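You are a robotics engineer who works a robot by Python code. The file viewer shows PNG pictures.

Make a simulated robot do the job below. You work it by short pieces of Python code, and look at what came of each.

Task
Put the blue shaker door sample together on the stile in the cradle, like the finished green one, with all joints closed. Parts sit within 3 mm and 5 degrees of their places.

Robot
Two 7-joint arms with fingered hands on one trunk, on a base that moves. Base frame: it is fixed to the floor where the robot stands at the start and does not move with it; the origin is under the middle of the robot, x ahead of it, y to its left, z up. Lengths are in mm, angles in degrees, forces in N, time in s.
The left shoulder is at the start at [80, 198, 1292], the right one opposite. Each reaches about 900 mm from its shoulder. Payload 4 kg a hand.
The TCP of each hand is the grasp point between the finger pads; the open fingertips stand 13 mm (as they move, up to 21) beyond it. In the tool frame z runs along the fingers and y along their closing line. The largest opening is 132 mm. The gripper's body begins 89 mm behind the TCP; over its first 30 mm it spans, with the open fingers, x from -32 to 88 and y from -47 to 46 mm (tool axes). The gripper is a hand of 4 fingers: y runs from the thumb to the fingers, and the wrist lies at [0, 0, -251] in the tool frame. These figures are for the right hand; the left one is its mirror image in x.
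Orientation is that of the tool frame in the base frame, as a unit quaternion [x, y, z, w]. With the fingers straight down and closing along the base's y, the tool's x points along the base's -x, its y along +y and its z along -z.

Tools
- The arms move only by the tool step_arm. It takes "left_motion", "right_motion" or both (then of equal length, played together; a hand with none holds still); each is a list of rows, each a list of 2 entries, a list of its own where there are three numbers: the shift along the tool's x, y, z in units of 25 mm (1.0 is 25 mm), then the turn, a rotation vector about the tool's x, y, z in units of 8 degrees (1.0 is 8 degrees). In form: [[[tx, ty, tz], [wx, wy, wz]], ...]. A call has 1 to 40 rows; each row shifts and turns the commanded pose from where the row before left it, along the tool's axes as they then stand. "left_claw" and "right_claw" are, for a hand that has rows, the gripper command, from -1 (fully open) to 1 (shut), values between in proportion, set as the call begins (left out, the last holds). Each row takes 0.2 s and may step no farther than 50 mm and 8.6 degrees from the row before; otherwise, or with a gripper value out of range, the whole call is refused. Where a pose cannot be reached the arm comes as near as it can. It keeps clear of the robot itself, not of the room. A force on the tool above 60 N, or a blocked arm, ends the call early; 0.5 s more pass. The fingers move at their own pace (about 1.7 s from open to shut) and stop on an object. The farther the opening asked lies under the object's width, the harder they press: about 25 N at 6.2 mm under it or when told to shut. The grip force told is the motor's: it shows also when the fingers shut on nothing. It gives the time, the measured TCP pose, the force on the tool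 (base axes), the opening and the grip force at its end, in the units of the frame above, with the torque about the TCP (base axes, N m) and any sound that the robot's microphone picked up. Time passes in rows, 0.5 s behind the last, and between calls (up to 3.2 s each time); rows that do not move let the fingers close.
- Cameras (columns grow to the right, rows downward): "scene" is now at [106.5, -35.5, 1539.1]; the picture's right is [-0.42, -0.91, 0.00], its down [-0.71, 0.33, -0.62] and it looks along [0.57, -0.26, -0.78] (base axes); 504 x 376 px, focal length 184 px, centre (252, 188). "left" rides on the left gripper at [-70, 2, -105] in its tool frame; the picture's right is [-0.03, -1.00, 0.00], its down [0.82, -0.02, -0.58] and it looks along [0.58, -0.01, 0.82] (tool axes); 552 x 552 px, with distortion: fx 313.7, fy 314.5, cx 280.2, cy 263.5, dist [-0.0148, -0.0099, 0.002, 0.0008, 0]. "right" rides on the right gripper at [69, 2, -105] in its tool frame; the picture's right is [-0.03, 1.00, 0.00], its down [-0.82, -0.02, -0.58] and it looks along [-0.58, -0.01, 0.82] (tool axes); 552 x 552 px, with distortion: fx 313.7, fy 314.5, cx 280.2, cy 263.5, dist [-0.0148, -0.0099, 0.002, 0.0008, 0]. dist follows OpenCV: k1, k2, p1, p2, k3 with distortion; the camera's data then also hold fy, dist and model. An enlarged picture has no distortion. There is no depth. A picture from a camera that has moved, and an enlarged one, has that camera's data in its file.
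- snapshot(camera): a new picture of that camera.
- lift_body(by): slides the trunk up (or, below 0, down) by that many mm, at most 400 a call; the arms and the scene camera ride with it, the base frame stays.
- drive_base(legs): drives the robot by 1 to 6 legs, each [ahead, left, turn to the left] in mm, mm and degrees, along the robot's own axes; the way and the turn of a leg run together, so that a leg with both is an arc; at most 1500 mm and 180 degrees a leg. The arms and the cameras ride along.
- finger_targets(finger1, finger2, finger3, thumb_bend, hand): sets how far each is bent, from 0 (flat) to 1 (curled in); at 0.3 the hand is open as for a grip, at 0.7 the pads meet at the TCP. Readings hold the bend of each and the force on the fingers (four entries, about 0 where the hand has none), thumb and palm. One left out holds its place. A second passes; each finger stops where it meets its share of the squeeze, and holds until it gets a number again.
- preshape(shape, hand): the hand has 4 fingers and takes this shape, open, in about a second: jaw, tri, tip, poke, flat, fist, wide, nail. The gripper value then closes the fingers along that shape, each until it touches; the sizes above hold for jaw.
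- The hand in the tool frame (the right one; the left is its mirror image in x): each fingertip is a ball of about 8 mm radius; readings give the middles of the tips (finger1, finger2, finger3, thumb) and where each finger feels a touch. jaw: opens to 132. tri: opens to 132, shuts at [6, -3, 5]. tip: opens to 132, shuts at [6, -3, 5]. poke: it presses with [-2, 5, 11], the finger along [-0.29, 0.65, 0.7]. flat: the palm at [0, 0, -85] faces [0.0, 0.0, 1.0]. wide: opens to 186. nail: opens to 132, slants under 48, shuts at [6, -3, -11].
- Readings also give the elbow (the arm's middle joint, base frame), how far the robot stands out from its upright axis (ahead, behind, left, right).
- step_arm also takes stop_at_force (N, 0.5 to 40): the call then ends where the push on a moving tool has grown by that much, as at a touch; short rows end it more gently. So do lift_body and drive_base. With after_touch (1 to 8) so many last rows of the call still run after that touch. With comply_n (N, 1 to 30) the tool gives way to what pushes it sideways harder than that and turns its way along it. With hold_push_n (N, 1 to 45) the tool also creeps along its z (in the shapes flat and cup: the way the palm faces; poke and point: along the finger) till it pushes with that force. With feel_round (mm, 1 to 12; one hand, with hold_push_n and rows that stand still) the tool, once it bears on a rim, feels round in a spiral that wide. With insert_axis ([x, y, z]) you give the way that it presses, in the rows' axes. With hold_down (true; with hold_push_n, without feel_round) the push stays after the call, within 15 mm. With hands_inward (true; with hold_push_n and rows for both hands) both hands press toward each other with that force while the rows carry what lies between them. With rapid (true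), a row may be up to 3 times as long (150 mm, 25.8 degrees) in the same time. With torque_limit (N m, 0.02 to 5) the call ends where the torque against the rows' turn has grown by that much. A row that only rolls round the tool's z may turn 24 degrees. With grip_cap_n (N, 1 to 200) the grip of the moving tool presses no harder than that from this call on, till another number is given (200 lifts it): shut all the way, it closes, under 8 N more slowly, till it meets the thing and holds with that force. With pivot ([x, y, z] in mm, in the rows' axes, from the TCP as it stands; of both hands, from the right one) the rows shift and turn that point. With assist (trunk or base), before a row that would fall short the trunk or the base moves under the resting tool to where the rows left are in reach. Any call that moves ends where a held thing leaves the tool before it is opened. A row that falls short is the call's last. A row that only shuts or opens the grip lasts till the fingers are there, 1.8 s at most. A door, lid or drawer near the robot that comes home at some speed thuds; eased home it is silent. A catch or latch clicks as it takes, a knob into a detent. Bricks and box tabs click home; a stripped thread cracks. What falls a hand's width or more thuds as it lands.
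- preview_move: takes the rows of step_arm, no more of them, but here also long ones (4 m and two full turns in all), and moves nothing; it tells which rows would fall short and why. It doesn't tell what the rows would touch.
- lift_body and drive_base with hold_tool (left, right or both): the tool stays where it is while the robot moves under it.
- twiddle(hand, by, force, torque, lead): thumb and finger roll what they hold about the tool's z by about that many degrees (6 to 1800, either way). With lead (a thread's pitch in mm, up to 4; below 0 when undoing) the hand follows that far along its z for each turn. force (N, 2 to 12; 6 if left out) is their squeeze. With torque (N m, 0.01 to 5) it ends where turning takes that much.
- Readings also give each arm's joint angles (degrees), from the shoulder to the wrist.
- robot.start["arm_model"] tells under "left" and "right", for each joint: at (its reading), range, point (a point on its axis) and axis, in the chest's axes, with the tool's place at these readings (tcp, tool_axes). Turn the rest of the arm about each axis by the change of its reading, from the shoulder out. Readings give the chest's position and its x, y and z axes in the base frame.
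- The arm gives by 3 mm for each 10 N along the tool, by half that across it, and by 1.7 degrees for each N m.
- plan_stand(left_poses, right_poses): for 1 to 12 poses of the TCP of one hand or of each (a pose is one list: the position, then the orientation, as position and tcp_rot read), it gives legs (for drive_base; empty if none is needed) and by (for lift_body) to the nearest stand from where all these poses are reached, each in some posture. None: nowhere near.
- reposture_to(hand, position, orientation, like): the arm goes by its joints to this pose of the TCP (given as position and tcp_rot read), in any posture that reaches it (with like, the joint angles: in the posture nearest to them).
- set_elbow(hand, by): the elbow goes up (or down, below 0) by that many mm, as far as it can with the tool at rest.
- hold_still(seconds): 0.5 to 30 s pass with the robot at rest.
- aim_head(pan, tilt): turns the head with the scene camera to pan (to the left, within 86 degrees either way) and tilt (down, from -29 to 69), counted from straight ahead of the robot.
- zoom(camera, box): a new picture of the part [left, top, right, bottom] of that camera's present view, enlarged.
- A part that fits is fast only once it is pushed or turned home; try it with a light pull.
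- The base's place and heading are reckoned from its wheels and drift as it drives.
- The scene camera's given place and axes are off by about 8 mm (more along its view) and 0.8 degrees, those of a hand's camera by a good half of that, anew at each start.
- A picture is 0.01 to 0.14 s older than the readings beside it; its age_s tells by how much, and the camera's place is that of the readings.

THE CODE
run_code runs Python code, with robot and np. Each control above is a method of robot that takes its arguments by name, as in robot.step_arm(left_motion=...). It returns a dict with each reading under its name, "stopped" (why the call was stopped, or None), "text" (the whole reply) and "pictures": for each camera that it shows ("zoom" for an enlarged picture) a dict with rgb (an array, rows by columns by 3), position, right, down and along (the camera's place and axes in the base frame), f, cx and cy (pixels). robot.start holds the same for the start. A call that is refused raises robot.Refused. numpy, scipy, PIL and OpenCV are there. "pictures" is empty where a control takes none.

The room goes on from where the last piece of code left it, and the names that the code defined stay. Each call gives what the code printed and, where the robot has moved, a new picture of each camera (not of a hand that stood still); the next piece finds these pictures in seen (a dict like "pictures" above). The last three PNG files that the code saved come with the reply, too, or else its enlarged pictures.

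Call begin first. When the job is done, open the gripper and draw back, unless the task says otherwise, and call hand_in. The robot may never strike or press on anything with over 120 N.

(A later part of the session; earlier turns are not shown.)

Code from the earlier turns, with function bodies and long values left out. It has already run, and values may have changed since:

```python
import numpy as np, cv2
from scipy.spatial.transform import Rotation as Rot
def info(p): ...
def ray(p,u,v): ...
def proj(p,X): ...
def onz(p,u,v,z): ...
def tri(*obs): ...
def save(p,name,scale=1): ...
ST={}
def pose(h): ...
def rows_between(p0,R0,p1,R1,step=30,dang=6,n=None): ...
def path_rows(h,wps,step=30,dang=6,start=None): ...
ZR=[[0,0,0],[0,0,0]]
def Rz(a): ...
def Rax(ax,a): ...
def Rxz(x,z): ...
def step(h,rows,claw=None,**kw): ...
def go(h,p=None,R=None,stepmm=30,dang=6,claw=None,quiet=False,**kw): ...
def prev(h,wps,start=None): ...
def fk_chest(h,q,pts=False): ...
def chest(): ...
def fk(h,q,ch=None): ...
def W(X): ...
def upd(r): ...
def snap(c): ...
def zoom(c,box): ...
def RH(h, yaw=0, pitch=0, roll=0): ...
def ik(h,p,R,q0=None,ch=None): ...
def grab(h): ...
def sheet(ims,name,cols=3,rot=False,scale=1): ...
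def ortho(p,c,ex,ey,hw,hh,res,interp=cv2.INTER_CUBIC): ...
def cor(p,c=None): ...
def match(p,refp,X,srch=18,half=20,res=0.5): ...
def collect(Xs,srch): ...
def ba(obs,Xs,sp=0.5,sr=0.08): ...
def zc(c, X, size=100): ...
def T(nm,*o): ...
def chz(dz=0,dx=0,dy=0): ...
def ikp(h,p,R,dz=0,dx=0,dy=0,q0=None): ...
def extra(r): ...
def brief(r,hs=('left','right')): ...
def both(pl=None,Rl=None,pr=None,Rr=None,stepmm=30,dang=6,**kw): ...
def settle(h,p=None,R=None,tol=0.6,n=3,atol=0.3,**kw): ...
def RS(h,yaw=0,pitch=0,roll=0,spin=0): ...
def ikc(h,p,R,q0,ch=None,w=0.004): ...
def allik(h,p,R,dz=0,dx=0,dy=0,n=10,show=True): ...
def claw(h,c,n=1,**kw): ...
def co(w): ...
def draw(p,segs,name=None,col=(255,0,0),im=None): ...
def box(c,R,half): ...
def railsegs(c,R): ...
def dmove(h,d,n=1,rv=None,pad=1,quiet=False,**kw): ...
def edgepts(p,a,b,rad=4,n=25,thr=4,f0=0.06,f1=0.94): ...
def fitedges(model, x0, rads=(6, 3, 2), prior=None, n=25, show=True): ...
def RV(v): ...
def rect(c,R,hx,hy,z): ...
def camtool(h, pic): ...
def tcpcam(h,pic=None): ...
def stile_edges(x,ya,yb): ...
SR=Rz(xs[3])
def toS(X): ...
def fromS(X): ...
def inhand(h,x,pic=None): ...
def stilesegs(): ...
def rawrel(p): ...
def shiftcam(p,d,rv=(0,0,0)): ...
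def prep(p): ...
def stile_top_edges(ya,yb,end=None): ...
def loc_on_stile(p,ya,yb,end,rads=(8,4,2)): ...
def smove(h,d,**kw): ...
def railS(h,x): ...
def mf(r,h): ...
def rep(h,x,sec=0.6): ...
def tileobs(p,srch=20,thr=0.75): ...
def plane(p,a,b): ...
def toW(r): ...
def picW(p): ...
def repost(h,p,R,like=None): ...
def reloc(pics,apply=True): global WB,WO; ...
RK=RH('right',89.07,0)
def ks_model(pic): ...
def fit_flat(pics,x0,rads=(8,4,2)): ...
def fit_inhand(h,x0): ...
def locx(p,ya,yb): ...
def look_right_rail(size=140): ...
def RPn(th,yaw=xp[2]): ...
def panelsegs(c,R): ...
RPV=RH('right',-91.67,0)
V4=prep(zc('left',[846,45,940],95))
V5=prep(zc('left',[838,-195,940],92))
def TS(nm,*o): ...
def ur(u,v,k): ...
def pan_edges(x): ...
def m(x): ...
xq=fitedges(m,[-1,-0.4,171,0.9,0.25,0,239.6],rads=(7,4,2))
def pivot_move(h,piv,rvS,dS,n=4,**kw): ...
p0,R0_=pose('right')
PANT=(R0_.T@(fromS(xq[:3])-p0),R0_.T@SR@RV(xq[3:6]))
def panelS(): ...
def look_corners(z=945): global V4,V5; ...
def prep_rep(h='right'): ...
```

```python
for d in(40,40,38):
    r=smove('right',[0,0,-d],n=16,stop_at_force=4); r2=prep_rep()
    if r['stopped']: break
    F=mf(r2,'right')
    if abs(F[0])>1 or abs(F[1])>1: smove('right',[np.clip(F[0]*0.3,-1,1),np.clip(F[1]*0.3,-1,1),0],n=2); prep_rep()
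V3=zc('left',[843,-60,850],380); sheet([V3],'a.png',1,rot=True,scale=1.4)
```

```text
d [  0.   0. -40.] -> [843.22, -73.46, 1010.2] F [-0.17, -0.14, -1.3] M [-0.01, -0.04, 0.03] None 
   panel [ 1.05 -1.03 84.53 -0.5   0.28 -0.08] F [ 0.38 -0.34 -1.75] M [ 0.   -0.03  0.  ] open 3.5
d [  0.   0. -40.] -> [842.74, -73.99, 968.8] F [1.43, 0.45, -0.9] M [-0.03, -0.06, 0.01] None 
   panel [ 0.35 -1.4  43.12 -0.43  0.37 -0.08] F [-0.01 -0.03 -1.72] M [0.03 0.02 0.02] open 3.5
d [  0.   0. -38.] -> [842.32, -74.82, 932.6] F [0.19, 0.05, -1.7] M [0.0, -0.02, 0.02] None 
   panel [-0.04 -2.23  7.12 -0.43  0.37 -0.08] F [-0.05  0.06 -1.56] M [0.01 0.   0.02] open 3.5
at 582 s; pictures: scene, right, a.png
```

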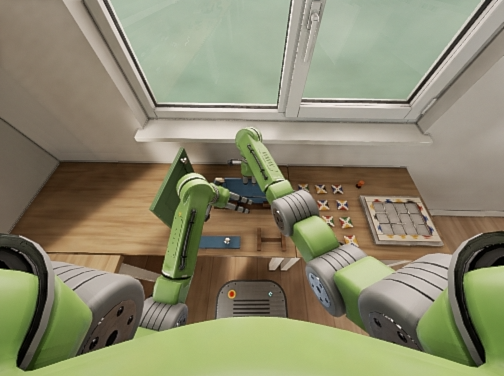

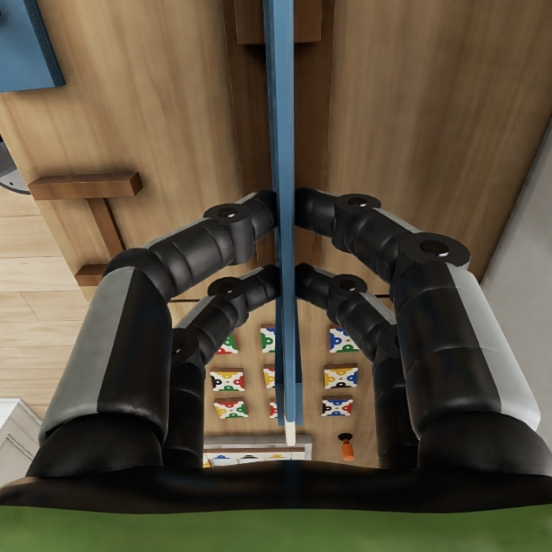

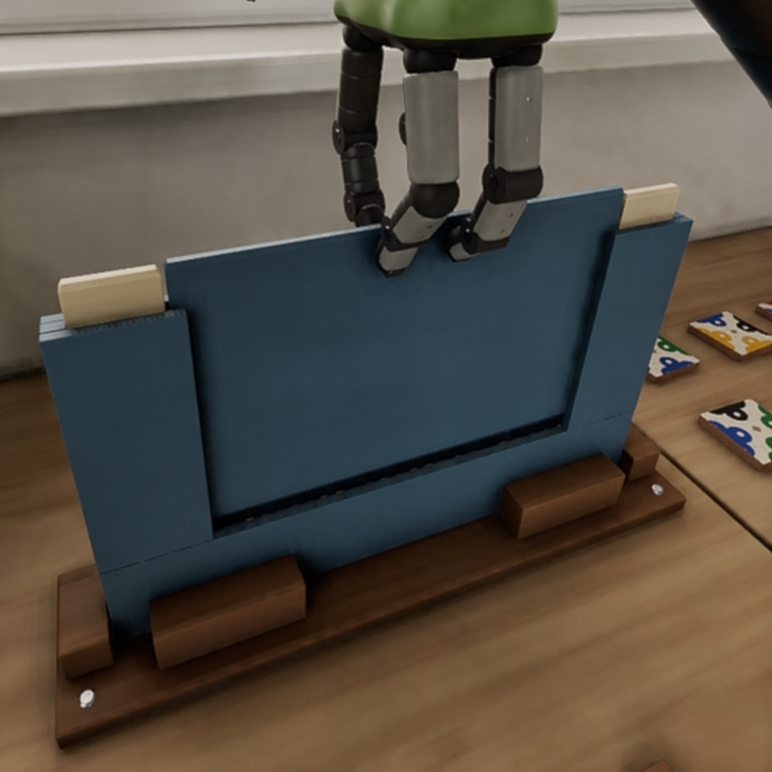

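```python
r=smove('right',[0,0.8,-22],n=22,stop_at_force=6); r2=prep_rep()
V3=zc('left',[843,-60,850],380); sheet([V3],'a.png',1,rot=True,scale=1.4)
```

```text
d [  0.02   0.8  -22.  ] -> [843.3, -72.93, 916.7] F [-1.02, -1.28, 0.9] M [0.09, -0.02, -0.01] stopped in row 19 (right hand): the force on the tool changed by as much as was asked; the commanded pose now lies on the row's line, as far along as the tool got 
   panel [ 0.61  0.13 -8.88 -0.27  0.39 -0.17] F [ 0.17 -1.55  0.46] M [ 0.11 -0.02  0.03] open 3.5
at 587 s; pictures: scene, right, a.png
```

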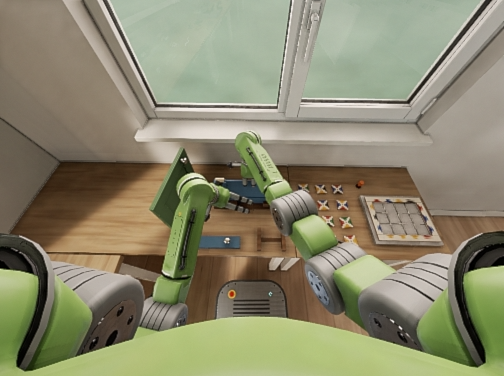

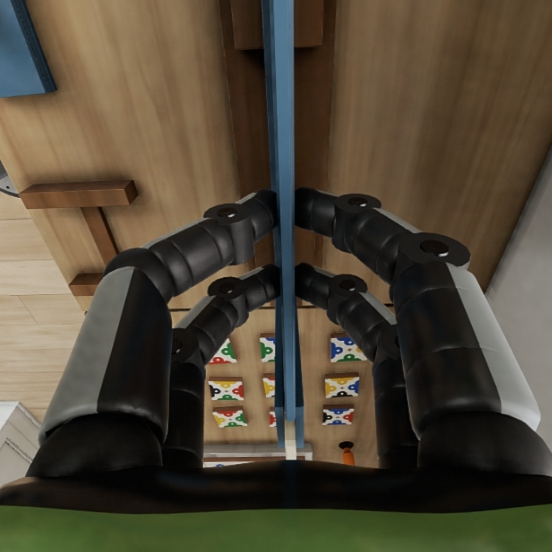

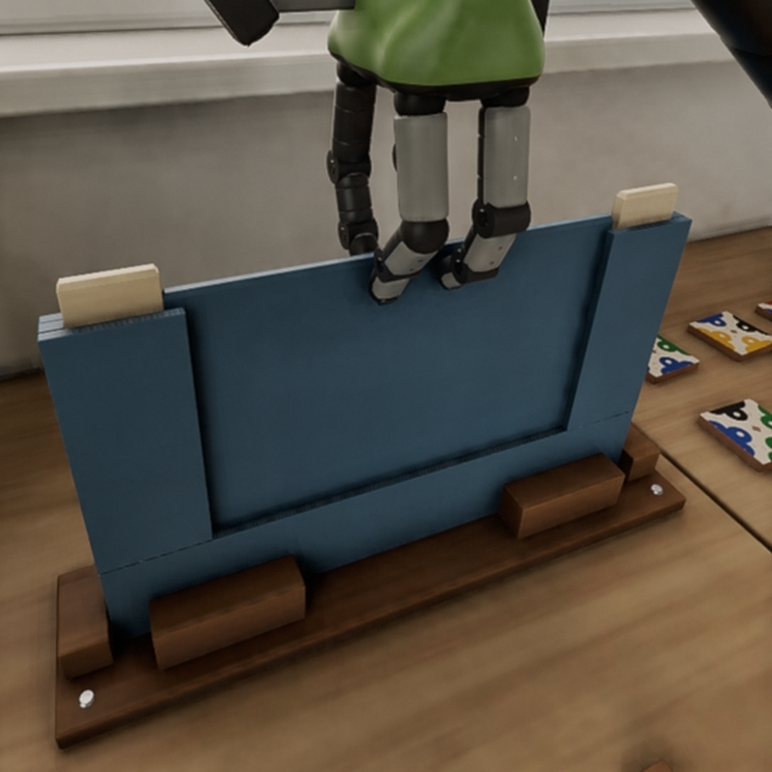

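```python
r=smove('right',[0,-1.5,0],n=2); prep_rep()
r=smove('right',[0,0,-2.5],n=5,stop_at_force=7); prep_rep()
r=smove('right',[0,0,1.2],n=2); prep_rep()
claw('right',co(40)); r=smove('right',[0,0,60],n=8,stop_at_force=5)
upd(robot.hold_still(seconds=0.5))
V3=zc('left',[843,-60,850],380); look_corners(925); sheet([V3],'b.png',1,rot=True,scale=1.4)
```

```text
d [-0.04 -1.5   0.  ] -> [843.12, -73.9, 917.4] F [-0.61, -0.05, -0.8] M [0.09, -0.07, 0.01] None 
   panel [ 0.79 -0.78 -8.29 -0.18  0.32 -0.08] F [ 0.09 -0.22 -0.82] M [ 0.09 -0.04  0.04] open 3.5
d [ 0.   0.  -2.5] -> [843.37, -74.05, 917.9] F [0.21, -0.87, 3.7] M [0.09, -0.01, -0.02] None 
   panel [ 1.01 -0.82 -7.79 -0.18  0.32 -0.08] F [-0.19  0.54  3.25] M [ 0.09 -0.01  0.  ] open 3.5
d [0.  0.  1.2] -> [842.4, -73.46, 916.6] F [-0.19, 0.36, 2.3] M [0.09, -0.02, 0.01] None 
   panel [-0.17 -0.31 -9.09 -0.18  0.32 -0.08] F [0.23 0.76 2.31] M [ 0.1  -0.01 -0.04] open 3.5
right claw 0.39 open 40.1 grip 0.0 tips [[17.5, 28.7, 4.6], [-18.5, 28.9, 5.2], [-17.9, -27.2, 5.3], [17.8, -27.4, 4.9]] ff [0.0, 0.0, 0.0, 0.0, 0.0, 0.1] None 
d [ 0.  0. 60.] -> [840.58, -73.6, 976.3] F [-0.53, -0.34, 0.5] M [-0.02, -0.0, 0.0] None
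at 597 s; pictures: scene, right, a.png, b.png
```

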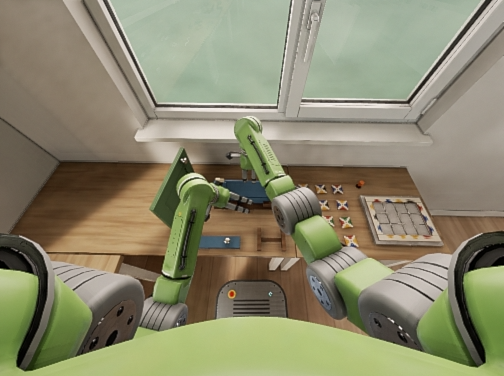

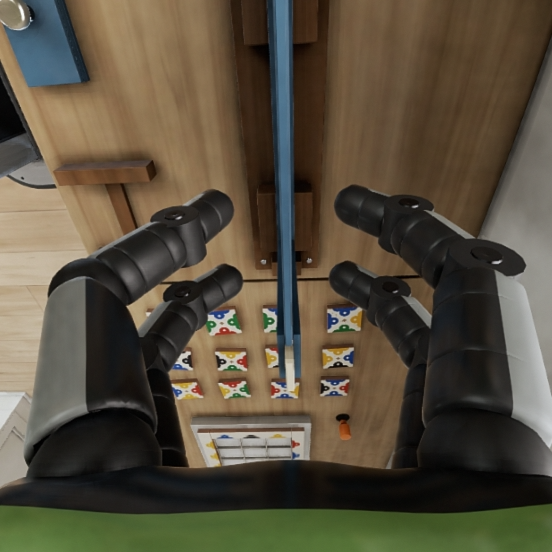

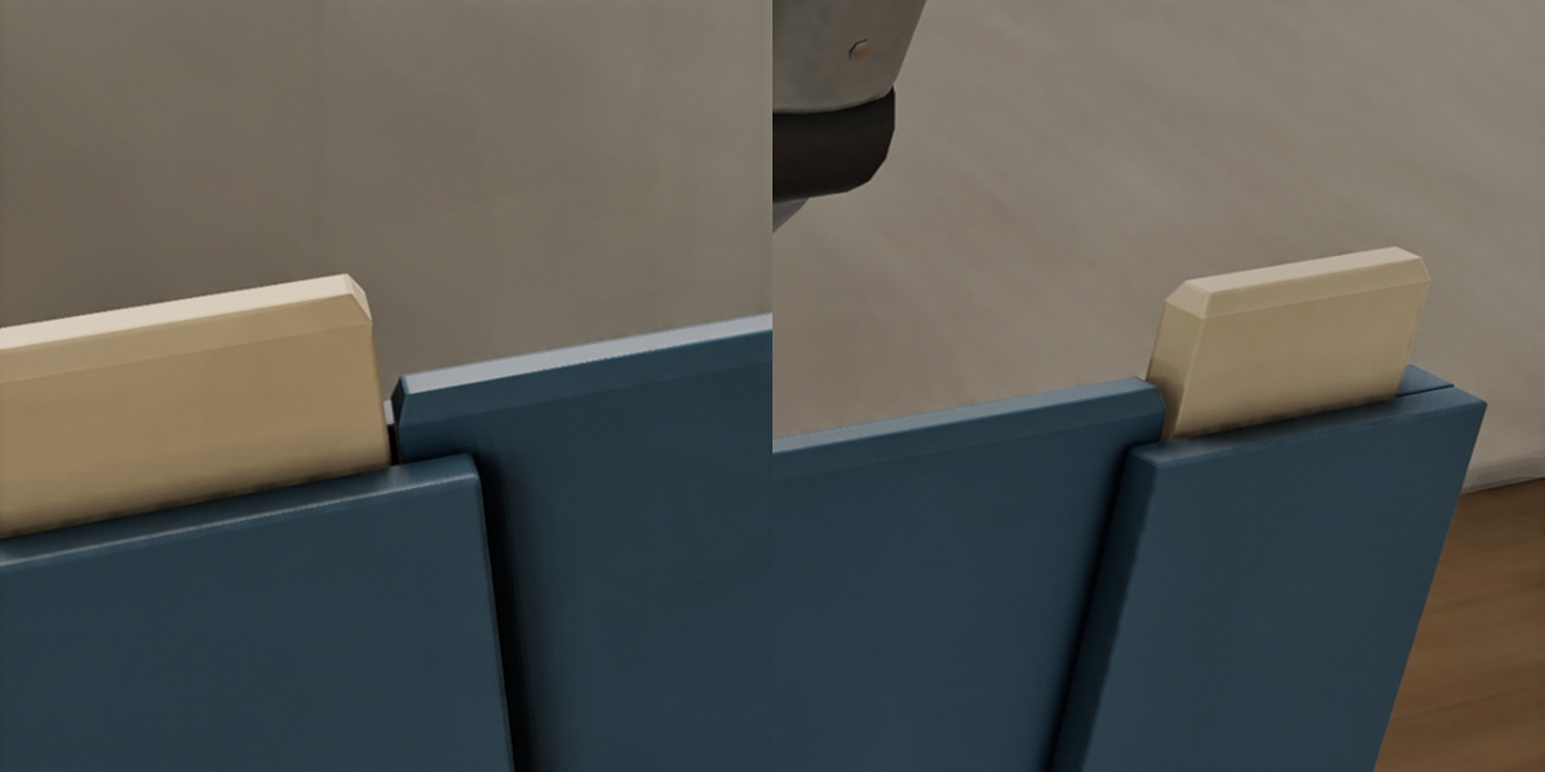

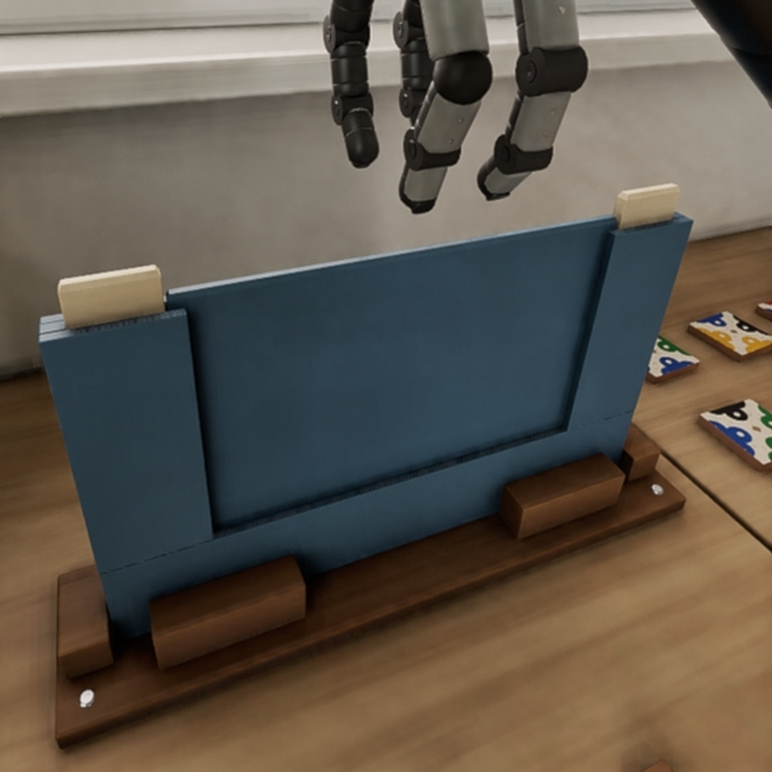

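```python
upd(robot.preshape(shape='jaw',hand='left'))
r=go('left',[750,120,1050],RH('left',-45,15),stepmm=15,dang=4); r=go('left',[760,230,1070],RH('left',-60,10),stepmm=15,dang=4)
claw('right',co(76))
wp=[([800,-100,1010],RPV),([700,-150,960],RH('right',0,0)),([650,-60,900],RH('right',60,0)),([617,31,800],RK)]
r=prev('right',wp)
if 'every row' in r['text']:
    for w in wp:
        r=go('right',*w,stepmm=18,dang=6)
        if r['stopped']: break
upd(robot.hold_still(seconds=0.6)); K1=prep(cor(snap('right')))
```

```text
t=600.2 stopped=None
 left: p=[750.59, 118.79, 1048.8] x=[0.684, -0.682, 0.257] z=[0.182, -0.181, -0.967] F=[0.36, -0.22, -0.1] M=[0.01, 0.01, 0.0] open=132.1 grip=0.0 q=[7.2, -28.8, 80.9, 65.5, 64.6, -137.6, -85.0] elbow=[414.64, 128.22, 1183.7]
  chest [265.27, -76.53, 1405.9] 
t=602.3 stopped=None
 left: p=[759.64, 232.43, 1069.6] x=[0.495, -0.851, 0.176] z=[0.084, -0.155, -0.984] F=[-0.39, -0.1, 0.2] M=[0.0, -0.01, 0.01] open=132.1 grip=0.1 q=[20.9, -13.3, 82.1, 47.7, 75.4, -153.1, -101.6] elbow=[466.09, 167.32, 1217.6]
  chest [265.63, -75.92, 1405.9] 
right claw -0.15 open 75.4 grip 0.0 tips [[17.3, 43.9, 5.1], [-17.6, 45.8, 4.8], [-17.6, -45.0, 5.3], [17.8, -46.2, 4.8]] ff [0.0, 0.1, 0.0, 0.1, 0.0, 0.1] None 
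every row is in reach
right fingertips at the last pose, as now bent (base frame): [[560.0, -119.0, 794.0], [569.0, -84.0, 794.0], [656.0, -107.0, 794.0], [648.0, -142.0, 794.0]]
t=604.6 stopped=None
 right: p=[800.98, -101.86, 1009.4] x=[0.029, 1.0, 0.002] z=[0.007, 0.002, -1.0] F=[0.19, -0.36, 0.1] M=[0.01, -0.01, -0.03] open=75.5 grip=0.1 q=[-20.9, 3.9, 68.3, 32.3, 47.6, -130.8, 70.0] elbow=[512.2, -211.52, 1220.1]
  chest [264.95, -76.5, 1405.9] 
t=608.3 stopped=None
 right: p=[699.81, -149.47, 959.6] x=[-1.0, -0.004, -0.0] z=[0.0, -0.002, -1.0] F=[0.53, -0.49, 0.6] M=[0.02, -0.04, 0.03] open=75.5 grip=0.1 q=[-19.5, -22.5, 65.0, 66.0, 53.2, -139.0, -17.5] elbow=[413.42, -252.05, 1151.0]
  chest [263.91, -77.27, 1404.5] 
t=611.1 stopped=None
 right: p=[648.83, -60.56, 901.3] x=[-0.502, -0.865, -0.001] z=[-0.006, 0.005, -1.0] F=[-0.22, -0.36, 0.2] M=[0.02, -0.03, -0.01] open=75.5 grip=0.0 q=[-34.9, -17.0, 48.5, 72.5, 48.1, -131.1, -67.3] elbow=[398.75, -238.05, 1112.0]
  chest [264.3, -76.76, 1398.7] 
t=613.2 stopped=None
 right: p=[618.33, 30.49, 800.5] x=[-0.017, -1.0, 0.007] z=[0.002, -0.007, -1.0] F=[0.51, 0.43, 0.7] M=[-0.02, -0.0, -0.03] open=75.5 grip=0.1 q=[-48.4, -1.0, 29.2, 58.5, 32.7, -105.0, -97.6] elbow=[415.76, -194.12, 1106.0]
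  chest [264.25, -75.75, 1403.6]
at 614 s; pictures: scene, right, left
```

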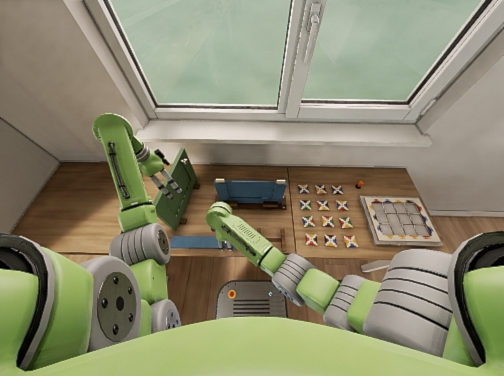

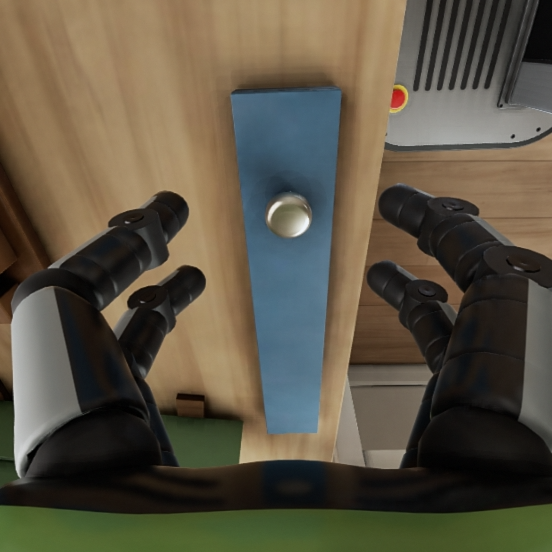

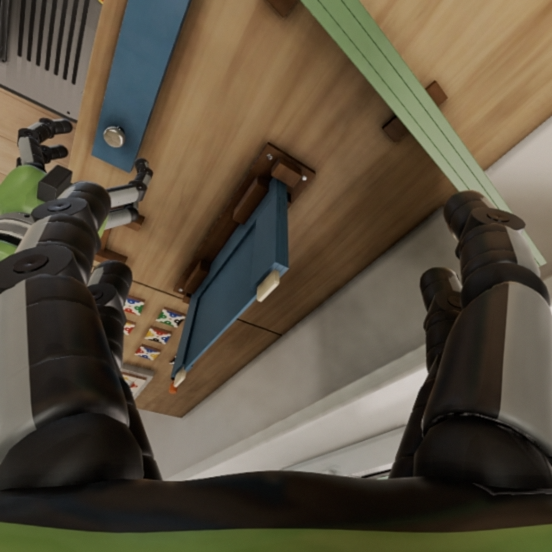

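```python
def m(x): return [(K1,a,b) for a,b in rect([x[0],x[1],719],Rz(x[2]),169.8,28.3,9.3)]
xk=fitedges(m,[618,146,89.1],rads=(8,4,2)); draw(K1,[(a,b) for _,a,b in m(xk)],'a.png')
RK2=RH('right',xk[2],0); pk=np.array([xk[0],xk[1],0])-105*(Rz(xk[2])@[1,0,0]); print(pk,tcpcam('right',K1)[0],pose('right')[0])
r=go('right',pk+[0,0,760],RK2,stepmm=8); upd(robot.hold_still(seconds=0.5))
e=pk-(tcpcam('right')[0]+pose('right')[0])/2; e[2]=0; print(e)
r=dmove('right',e+[0,0,-24],n=10,stop_at_force=4)
if not r['stopped']: r=dmove('right',[0,0,-15],n=15,stop_at_force=3.5)
r=upd(robot.hold_still(seconds=0.6)); print(r['right_position'],mf(r,'right'),r['right_finger forces'],tcpcam('right')[0])
```

```text
fit [617.33 147.26  89.06] med res px 0.27 n [25, 25, 25, 23]
[615.61  42.27   0.  ] [617.32  30.02 798.68] [618.14  30.03 800.4 ]
t=615.3 stopped=None
 right: p=[615.45, 43.06, 757.3] x=[-0.017, -1.0, 0.004] z=[-0.001, -0.004, -1.0] F=[-0.41, 0.0, 0.6] M=[0.02, 0.01, -0.01] open=75.5 grip=0.1 q=[-49.5, 6.0, 22.2, 49.7, 27.8, -93.1, -101.7] elbow=[427.19, -176.48, 1108.1]
  chest [262.99, -76.06, 1407.5] 
[ 0.13 -0.04  0.  ]
d [  0.13  -0.04 -24.  ] -> [615.5, 43.69, 734.9] F [-0.9, 0.29, -0.6] M [-0.01, 0.01, -0.01] None 
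d [  0   0 -15] -> [615.98, 43.4, 724.9] F [-0.36, -0.19, 0.9] M [-0.02, -0.01, -0.04] stopped in row 14 (right hand): the force on the tool changed by as much as was asked; the commanded pose now lies on the row's line, as far along as the tool got 
[615.91, 43.28, 725.0] [-0.08  0.23 -0.15] [0.1, 0.0, 0.1, 0.1, 0.0, 0.0] [614.3   41.37 725.05]
at 622 s; pictures: scene, right, a.png
```

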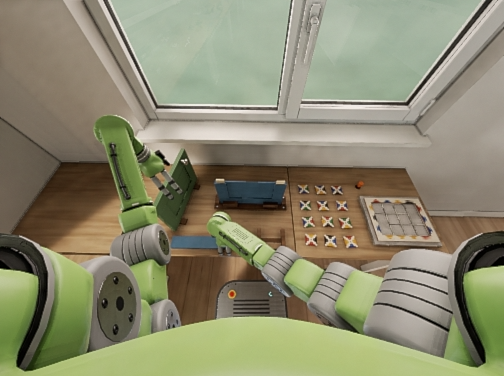

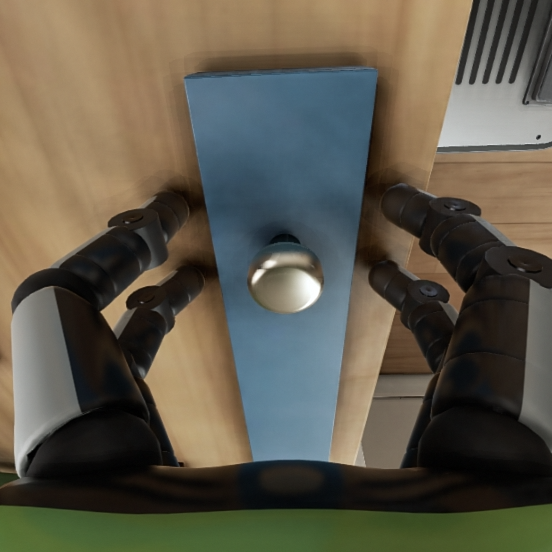

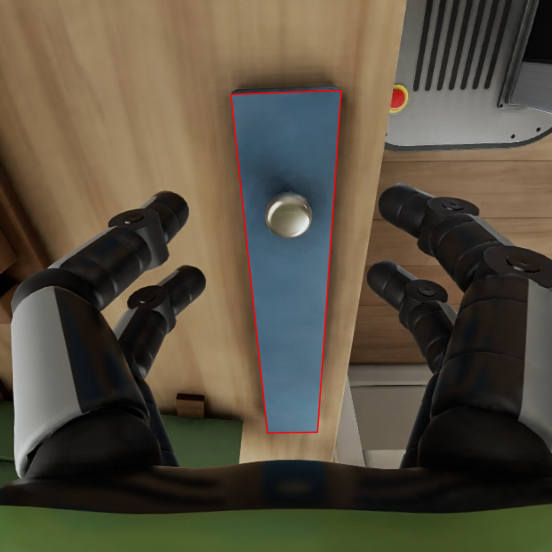

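```python
r=claw('right',1.0); r=dmove('right',[0,0,25],n=8); r=upd(robot.hold_still(seconds=1.5)); print(mf(r,'right'),r['right_moment'],r['right_opening'],r['right_finger forces'])
def fit_ks_A(x0):
    P=camtool('right',prep(cor(snap('right'))))
    def m(x):
        R=RV(x[3:6]); c=x[:3]; Q=lambda a,b:c+R@np.array([a,b,-9.3])
        return [(P,Q(-40,28.3),Q(165,28.3)),(P,Q(-40,-28.3),Q(165,-28.3)),(P,Q(169.8,-27),Q(169.8,27))]
    x=fitedges(m,x0,rads=(8,4,2),prior=[4,4,3,2,3,3]); draw(P,[(a,b) for _,a,b in m(x)],'a.png'); return x
xA=fit_ks_A([-105,0,5,0,0,0])
```

```text
right claw 1.0 open 48.9 grip 25.1 tips [[18.0, 31.6, 4.7], [-18.6, 31.7, 5.1], [-17.1, -32.2, 4.3], [17.6, -31.4, 5.2]] ff [20.7, 20.9, 20.2, 0.0, 19.9, 0.0] None 
d [ 0  0 25] -> [615.61, 41.56, 749.1] F [-0.68, 0.66, -2.3] M [-0.27, -0.02, -0.01] None 
[ 0.11 -0.25 -2.72] [-0.27, 0.03, 0.03] 48.2 [27.3, 26.3, 24.2, 0.0, 25.8, 0.0]
fit [-104.04    0.41    3.67   10.17    0.94   -0.14] med res px 0.16 n [25, 25, 23]
at 627 s; pictures: scene, right, a.png
```

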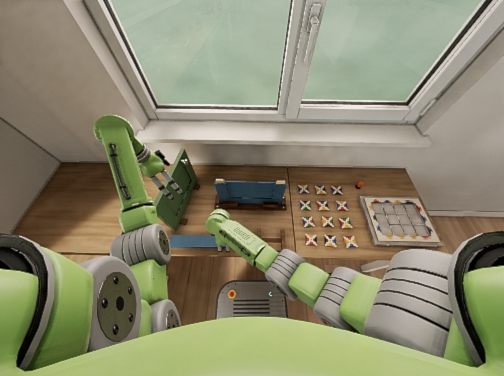

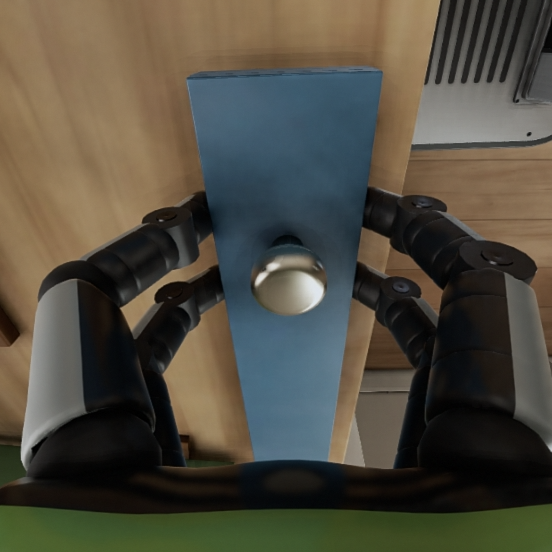

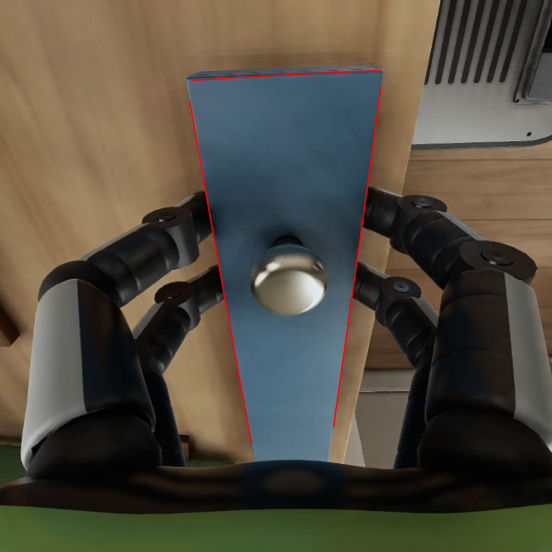

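```python
r=go('right',[615,30,840],RK2,stepmm=15); r=go('right',[680,-80,890],RK2,stepmm=15)
r=upd(robot.drive_base(legs=[[-200,0,0]])); brief(r)
def RA(th,yaw=0): return Rz(yaw)@Rax([0,-1,0],th)@RH('right',90,0)
c0=np.array(ST['chest position']); print(c0)
for dz in(-70,-120): allik('right',[c0[0]+555,c0[1]-15,850],RA(90),dz)
```

```text
t=629.0 stopped=None
 right: p=[612.51, 30.29, 840.0] x=[-0.017, -1.0, -0.007] z=[-0.002, 0.007, -1.0] F=[0.26, -1.07, -2.9] M=[-0.27, -0.02, -0.03] open=48.5 grip=25.0 q=[-48.4, -6.3, 37.4, 61.3, 37.0, -112.4, -93.9] elbow=[407.4, -205.75, 1113.9]
  chest [263.04, -76.25, 1407.5] 
t=631.6 stopped=None
 right: p=[681.04, -78.5, 890.4] x=[-0.017, -1.0, -0.001] z=[0.006, 0.001, -1.0] F=[0.07, 0.12, -2.7] M=[-0.28, -0.02, 0.01] open=48.5 grip=25.2 q=[-30.4, -13.3, 45.6, 68.4, 43.8, -125.0, -104.9] elbow=[414.82, -235.54, 1122.5]
  chest [265.27, -76.94, 1407.5] 
t=633.8 stopped=None
 left: p=[555.73, 231.66, 1072.1] x=[0.495, -0.851, 0.176] z=[0.089, -0.152, -0.984] F=[0.49, 0.12, -0.1] M=[0.01, 0.0, 0.0] open=132.1 grip=0.0 q=[20.9, -13.5, 82.7, 46.8, 73.9, -151.4, -103.0] elbow=[264.91, 161.77, 1217.4]
 right: p=[479.35, -77.79, 892.2] x=[-0.009, -1.0, 0.0] z=[0.01, -0.0, -1.0] F=[-0.6, 0.37, -2.8] M=[-0.29, 0.0, -0.01] open=48.5 grip=25.7 q=[-30.4, -13.1, 45.5, 68.4, 43.6, -124.9, -105.4] elbow=[215.69, -231.43, 1121.6]
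  chest [62.23, -77.49, 1406.8] 
[  62.23  -77.49 1406.8 ]
right [617.23 -92.49 850.  ] dz -70
     [ -39.   -7.   10.   63. -102.  -52.  -42.] j3 [ 124. -288. 1171.] elbow [ 160. -259. 1005.] wrist [366. -93. 850.]
     [-39.  -6.   9.  64.  50.  52. 111.] j3 [ 126. -287. 1170.] elbow [ 159. -260. 1004.] wrist [366. -92. 850.]
right [617.23 -92.49 850.  ] dz -120
     [-39. -11.  11.  78. -93. -48. -57.] j3 [ 115. -295. 1123.] elbow [ 141. -274.  954.] wrist [366. -93. 850.]
     [-39. -11.  10.  78.  62.  48.  98.] j3 [ 115. -295. 1122.] elbow [ 141. -274.  954.] wrist [366. -92. 850.]
at 634 s; pictures: scene, right, left
```

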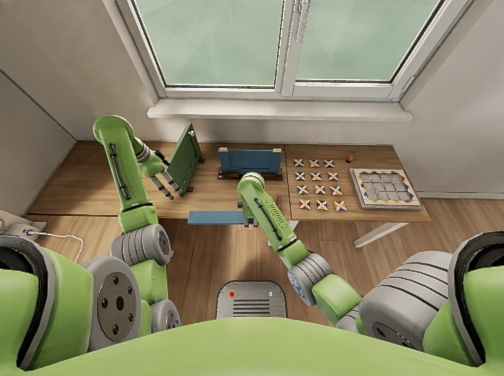

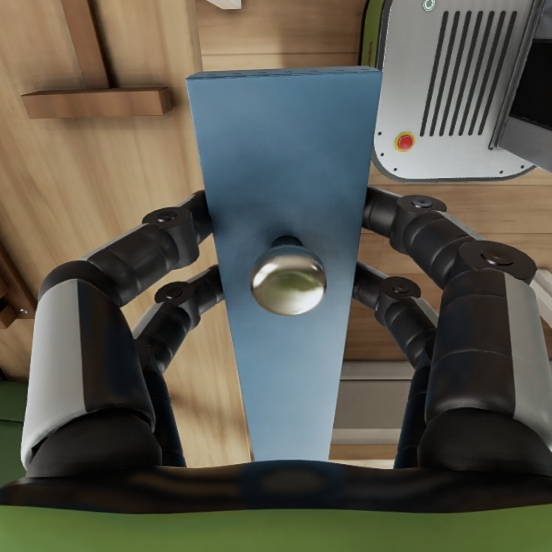

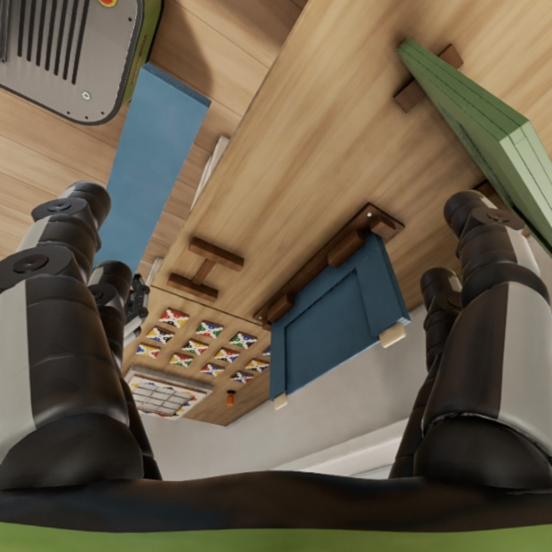

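```python
r=upd(robot.lift_body(by=-70))
wp=[([560,-92,850],RA(30)),([605,-92,855],RA(60)),([625,-92,845],RA(90))]
r=prev('right',wp)
if 'every row' in r['text']:
    for w in wp:
        r=go('right',*w,stepmm=12,dang=3)
        if r['stopped']: break
r=upd(robot.hold_still(seconds=1.5)); print(r['right_moment'],r['right_finger forces'])
claw('left',co(50))
RB=RH('left',-90,0)
wl=[([600,120,990],RB),([630,15,950],RB)]
prev('left',wl+[([630,15,865],RB)])
```

```text
every row is in reach
right fingertips at the last pose, as now bent (base frame): [[586.0, -250.0, 812.0], [594.0, -215.0, 812.0], [594.0, -216.0, 875.0], [585.0, -250.0, 875.0]]
t=637.6 stopped=None
 right: p=[561.01, -90.79, 849.9] x=[0.005, -1.0, -0.0] z=[0.499, 0.002, -0.866] F=[0.24, -0.15, -2.4] M=[-0.27, 0.02, 0.0] open=48.3 grip=24.7 q=[-32.2, -17.3, 36.4, 84.6, 12.1, -93.1, -120.4] elbow=[173.25, -254.0, 1033.4]
  chest [65.2, -76.14, 1338.9] 
t=640.3 stopped=None
 right: p=[604.1, -93.07, 855.6] x=[-0.006, -1.0, -0.0] z=[0.867, -0.005, -0.498] F=[-0.87, 0.2, -2.7] M=[-0.31, 0.03, 0.02] open=48.0 grip=24.9 q=[-37.1, -17.7, 22.5, 85.7, -31.7, -54.5, -109.2] elbow=[140.53, -277.18, 1015.3]
  chest [65.18, -76.05, 1338.9] 
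t=642.7 stopped=None
 right: p=[624.09, -91.87, 844.4] x=[-0.003, -1.0, -0.002] z=[1.0, -0.003, -0.009] F=[-0.58, 0.68, -2.1] M=[-0.25, 0.0, -0.01] open=47.8 grip=25.1 q=[-38.7, -0.8, -0.9, 68.2, -102.5, -51.4, -41.8] elbow=[162.67, -259.59, 1003.5]
  chest [65.53, -77.5, 1338.5] 
[-0.28, 0.05, -0.01] [30.8, 32.3, 26.6, 0.0, 24.1, 0.0]
left claw 0.24 open 49.0 grip 0.2 tips [[-17.9, 31.3, 4.7], [17.9, 31.7, 5.5], [18.7, -33.1, 5.3], [-18.8, -32.7, 6.1]] ff [0.0, 0.0, 0.0, 0.0, 0.0, 0.0] None 
every row is in reach
left fingertips at the last pose, as now bent (base frame): [[590.0, -104.0, 860.0], [581.0, -139.0, 860.0], [644.0, -155.0, 860.0], [653.0, -119.0, 859.0]]
at 646 s; pictures: scene, right, left
```

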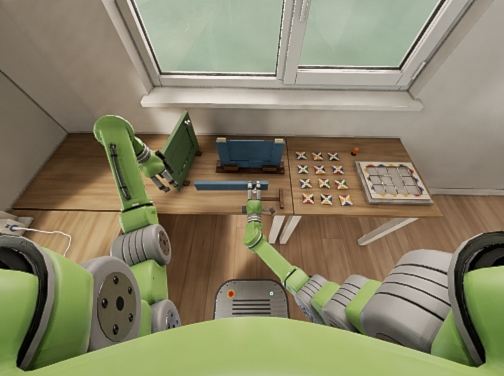

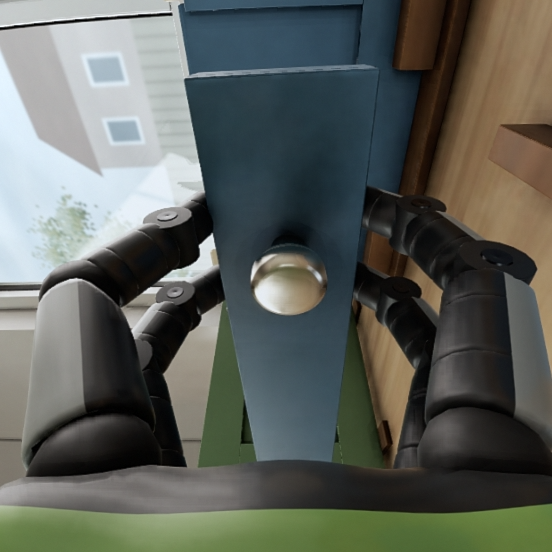

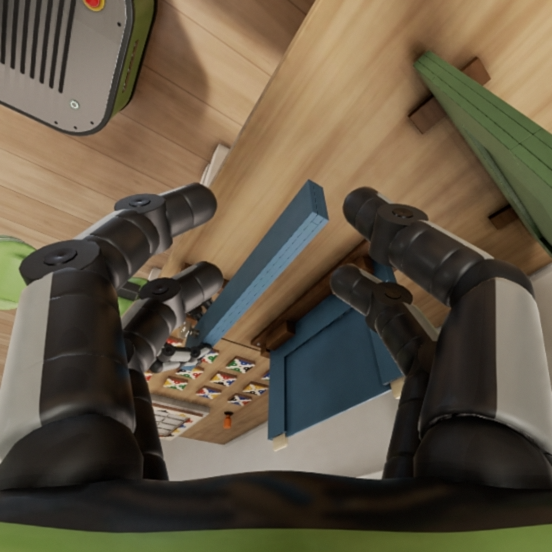

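```python
U1=prep(zc('left',[629,120,860],170))
r=go('left',[630,150,975],RB,stepmm=15,dang=4); upd(robot.hold_still(seconds=0.7)); U2=prep(cor(snap('left')))
r=go('left',[630,15,925],RB,stepmm=12,dang=4); upd(robot.hold_still(seconds=0.7)); U3=prep(cor(snap('left')))
# knob stile frame K: x through its thickness (away from robot), y along it (left), z up; origin at its centre
def KP(x):
    c=np.array(x[:3]); R=RV(x[3:6]); return lambda a,b,d:c+R@np.array([a,b,d])
def m(x):
    P=KP(x); o=[]
    o+=[(U1,P(9.35,20,28.3),P(9.35,168,28.3)),(U1,P(-9.35,20,-28.3),P(-9.35,168,-28.3)),(U1,P(-9.35,20,28.3),P(-9.35,168,28.3)),(U1,P(-9,169.8,-28.3),P(9,169.8,-28.3)),(U1,P(9.35,169.8,-27),P(9.35,169.8,27))]
    o+=[(U2,P(s*9.35,-60,28.3),P(s*9.35,168,28.3)) for s in(-1,1)]+[(U3,P(s*9.35,-60,28.3),P(s*9.35,70,28.3)) for s in(-1,1)]
    return o
xK=fitedges(m,[629,13,842,-1,0,0],rads=(14,8,4,2))
sheet([draw(V,[(a,b) for p,a,b in m(xK) if p is V]) for V in(U1,U2,U3)],'a.png',3,rot=True)
print(pose('left')[0],tcpcam('left',U3)[0])
```

```text
t=649.1 stopped=None
 left: p=[631.12, 150.71, 973.9] x=[-0.006, -1.0, 0.003] z=[0.0, -0.003, -1.0] F=[-0.63, -0.77, 0.5] M=[-0.0, -0.02, 0.02] open=49.0 grip=0.1 q=[3.7, 7.3, 61.9, 43.2, 59.4, -147.2, -124.5] elbow=[333.05, 129.18, 1143.8]
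  chest [64.86, -77.26, 1337.9] 
t=652.5 stopped=None
 left: p=[629.69, 15.67, 926.4] x=[-0.003, -1.0, 0.002] z=[-0.001, -0.002, -1.0] F=[-0.27, 0.24, 0.0] M=[0.04, -0.0, 0.01] open=49.0 grip=0.1 q=[-12.0, 9.4, 53.9, 42.9, 50.2, -134.7, -117.9] elbow=[332.14, 79.64, 1128.3]
  chest [63.74, -78.15, 1337.6] 
fit [628.94  15.02 845.73   0.62  -0.7   -0.1 ] med res px 0.37 n [13, 25, 25, 25, 23, 24, 23, 24, 25]
[629.5   16.04 926.3 ] [629.56  14.51 925.31]
at 653 s; pictures: scene, left, a.png
```

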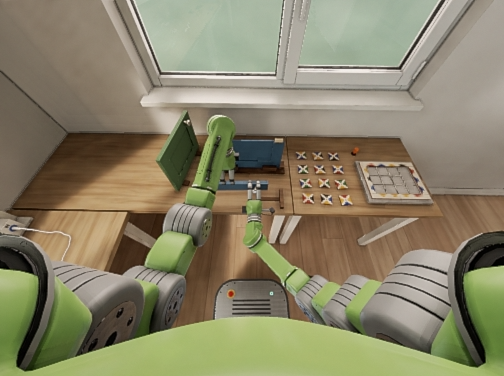

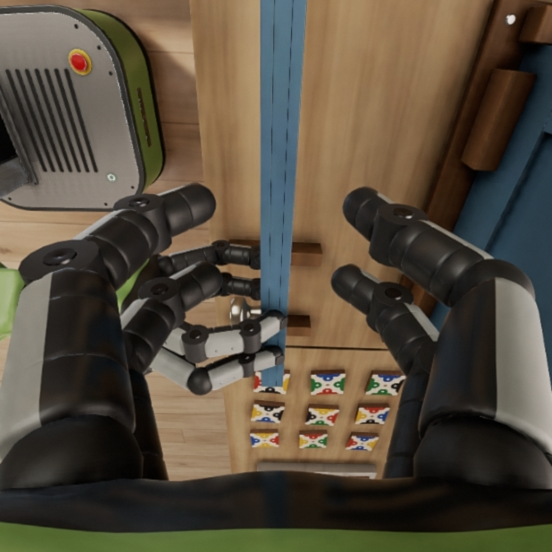

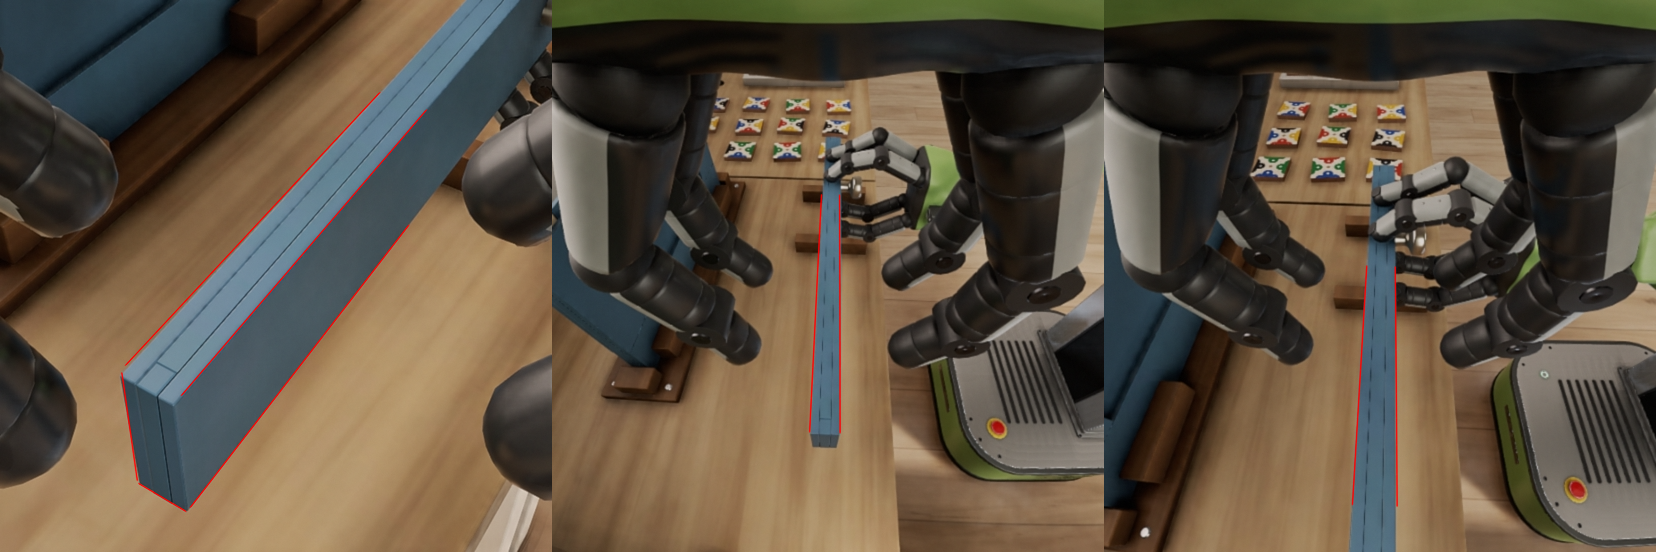

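```python
U4=prep(cor(snap('right')))
def m(x):
    P=KP(x); o=[]; t=x[6]/2
    o+=[(U1,P(t,20,28.3),P(t,168,28.3)),(U1,P(-t,20,-28.3),P(-t,168,-28.3)),(U1,P(-t,20,28.3),P(-t,168,28.3)),(U1,P(-9,169.8,-28.3),P(9,169.8,-28.3)),(U1,P(t,169.8,-27),P(t,169.8,27))]
    o+=[(U2,P(s*t,-60,28.3),P(s*t,168,28.3)) for s in(-1,1)]+[(U3,P(s*t,-60,28.3),P(s*t,70,28.3)) for s in(-1,1)]
    o=[(shiftcam(p,x[7:10]) if p is U1 else p,a,b) for p,a,b in o]
    o+=[(U4,P(-t,-165,s*28.3),P(-t,40,s*28.3)) for s in(-1,1)]+[(U4,P(t,-169.8,-26),P(t,-169.8,26))]
    return o
xK=fitedges(m,[629,14,842,-1,0,0,18.5,0,0,0],rads=(14,8,4,2),prior=[5,5,5,3,3,3,1,.3,.3,.3])
M_=m(xK); sheet([draw(V,[(a,b) for p,a,b in M_ if p['rgb'] is V['rgb']]) for V in(U1,U2,U3,U4)],'a.png',2,rot=True,scale=1.3)
print(pose('right'),tcpcam('right',U4)[0])
```

```text
fit [628.72  12.5  842.25  -0.44  -0.16  -0.45  18.6   -1.83  -0.08  -0.02] med res px 0.12 n [25, 25, 25, 25, 25, 3, 19, 25, 25, 25, 24, 25]
(array([624.45, -92.5 , 844.5 ]), array([[-0., -0.,  1.],
       [-1.,  0., -0.],
       [-0., -1., -0.]])) [623.86 -92.57 843.52]
at 653 s; pictures: a.png
```

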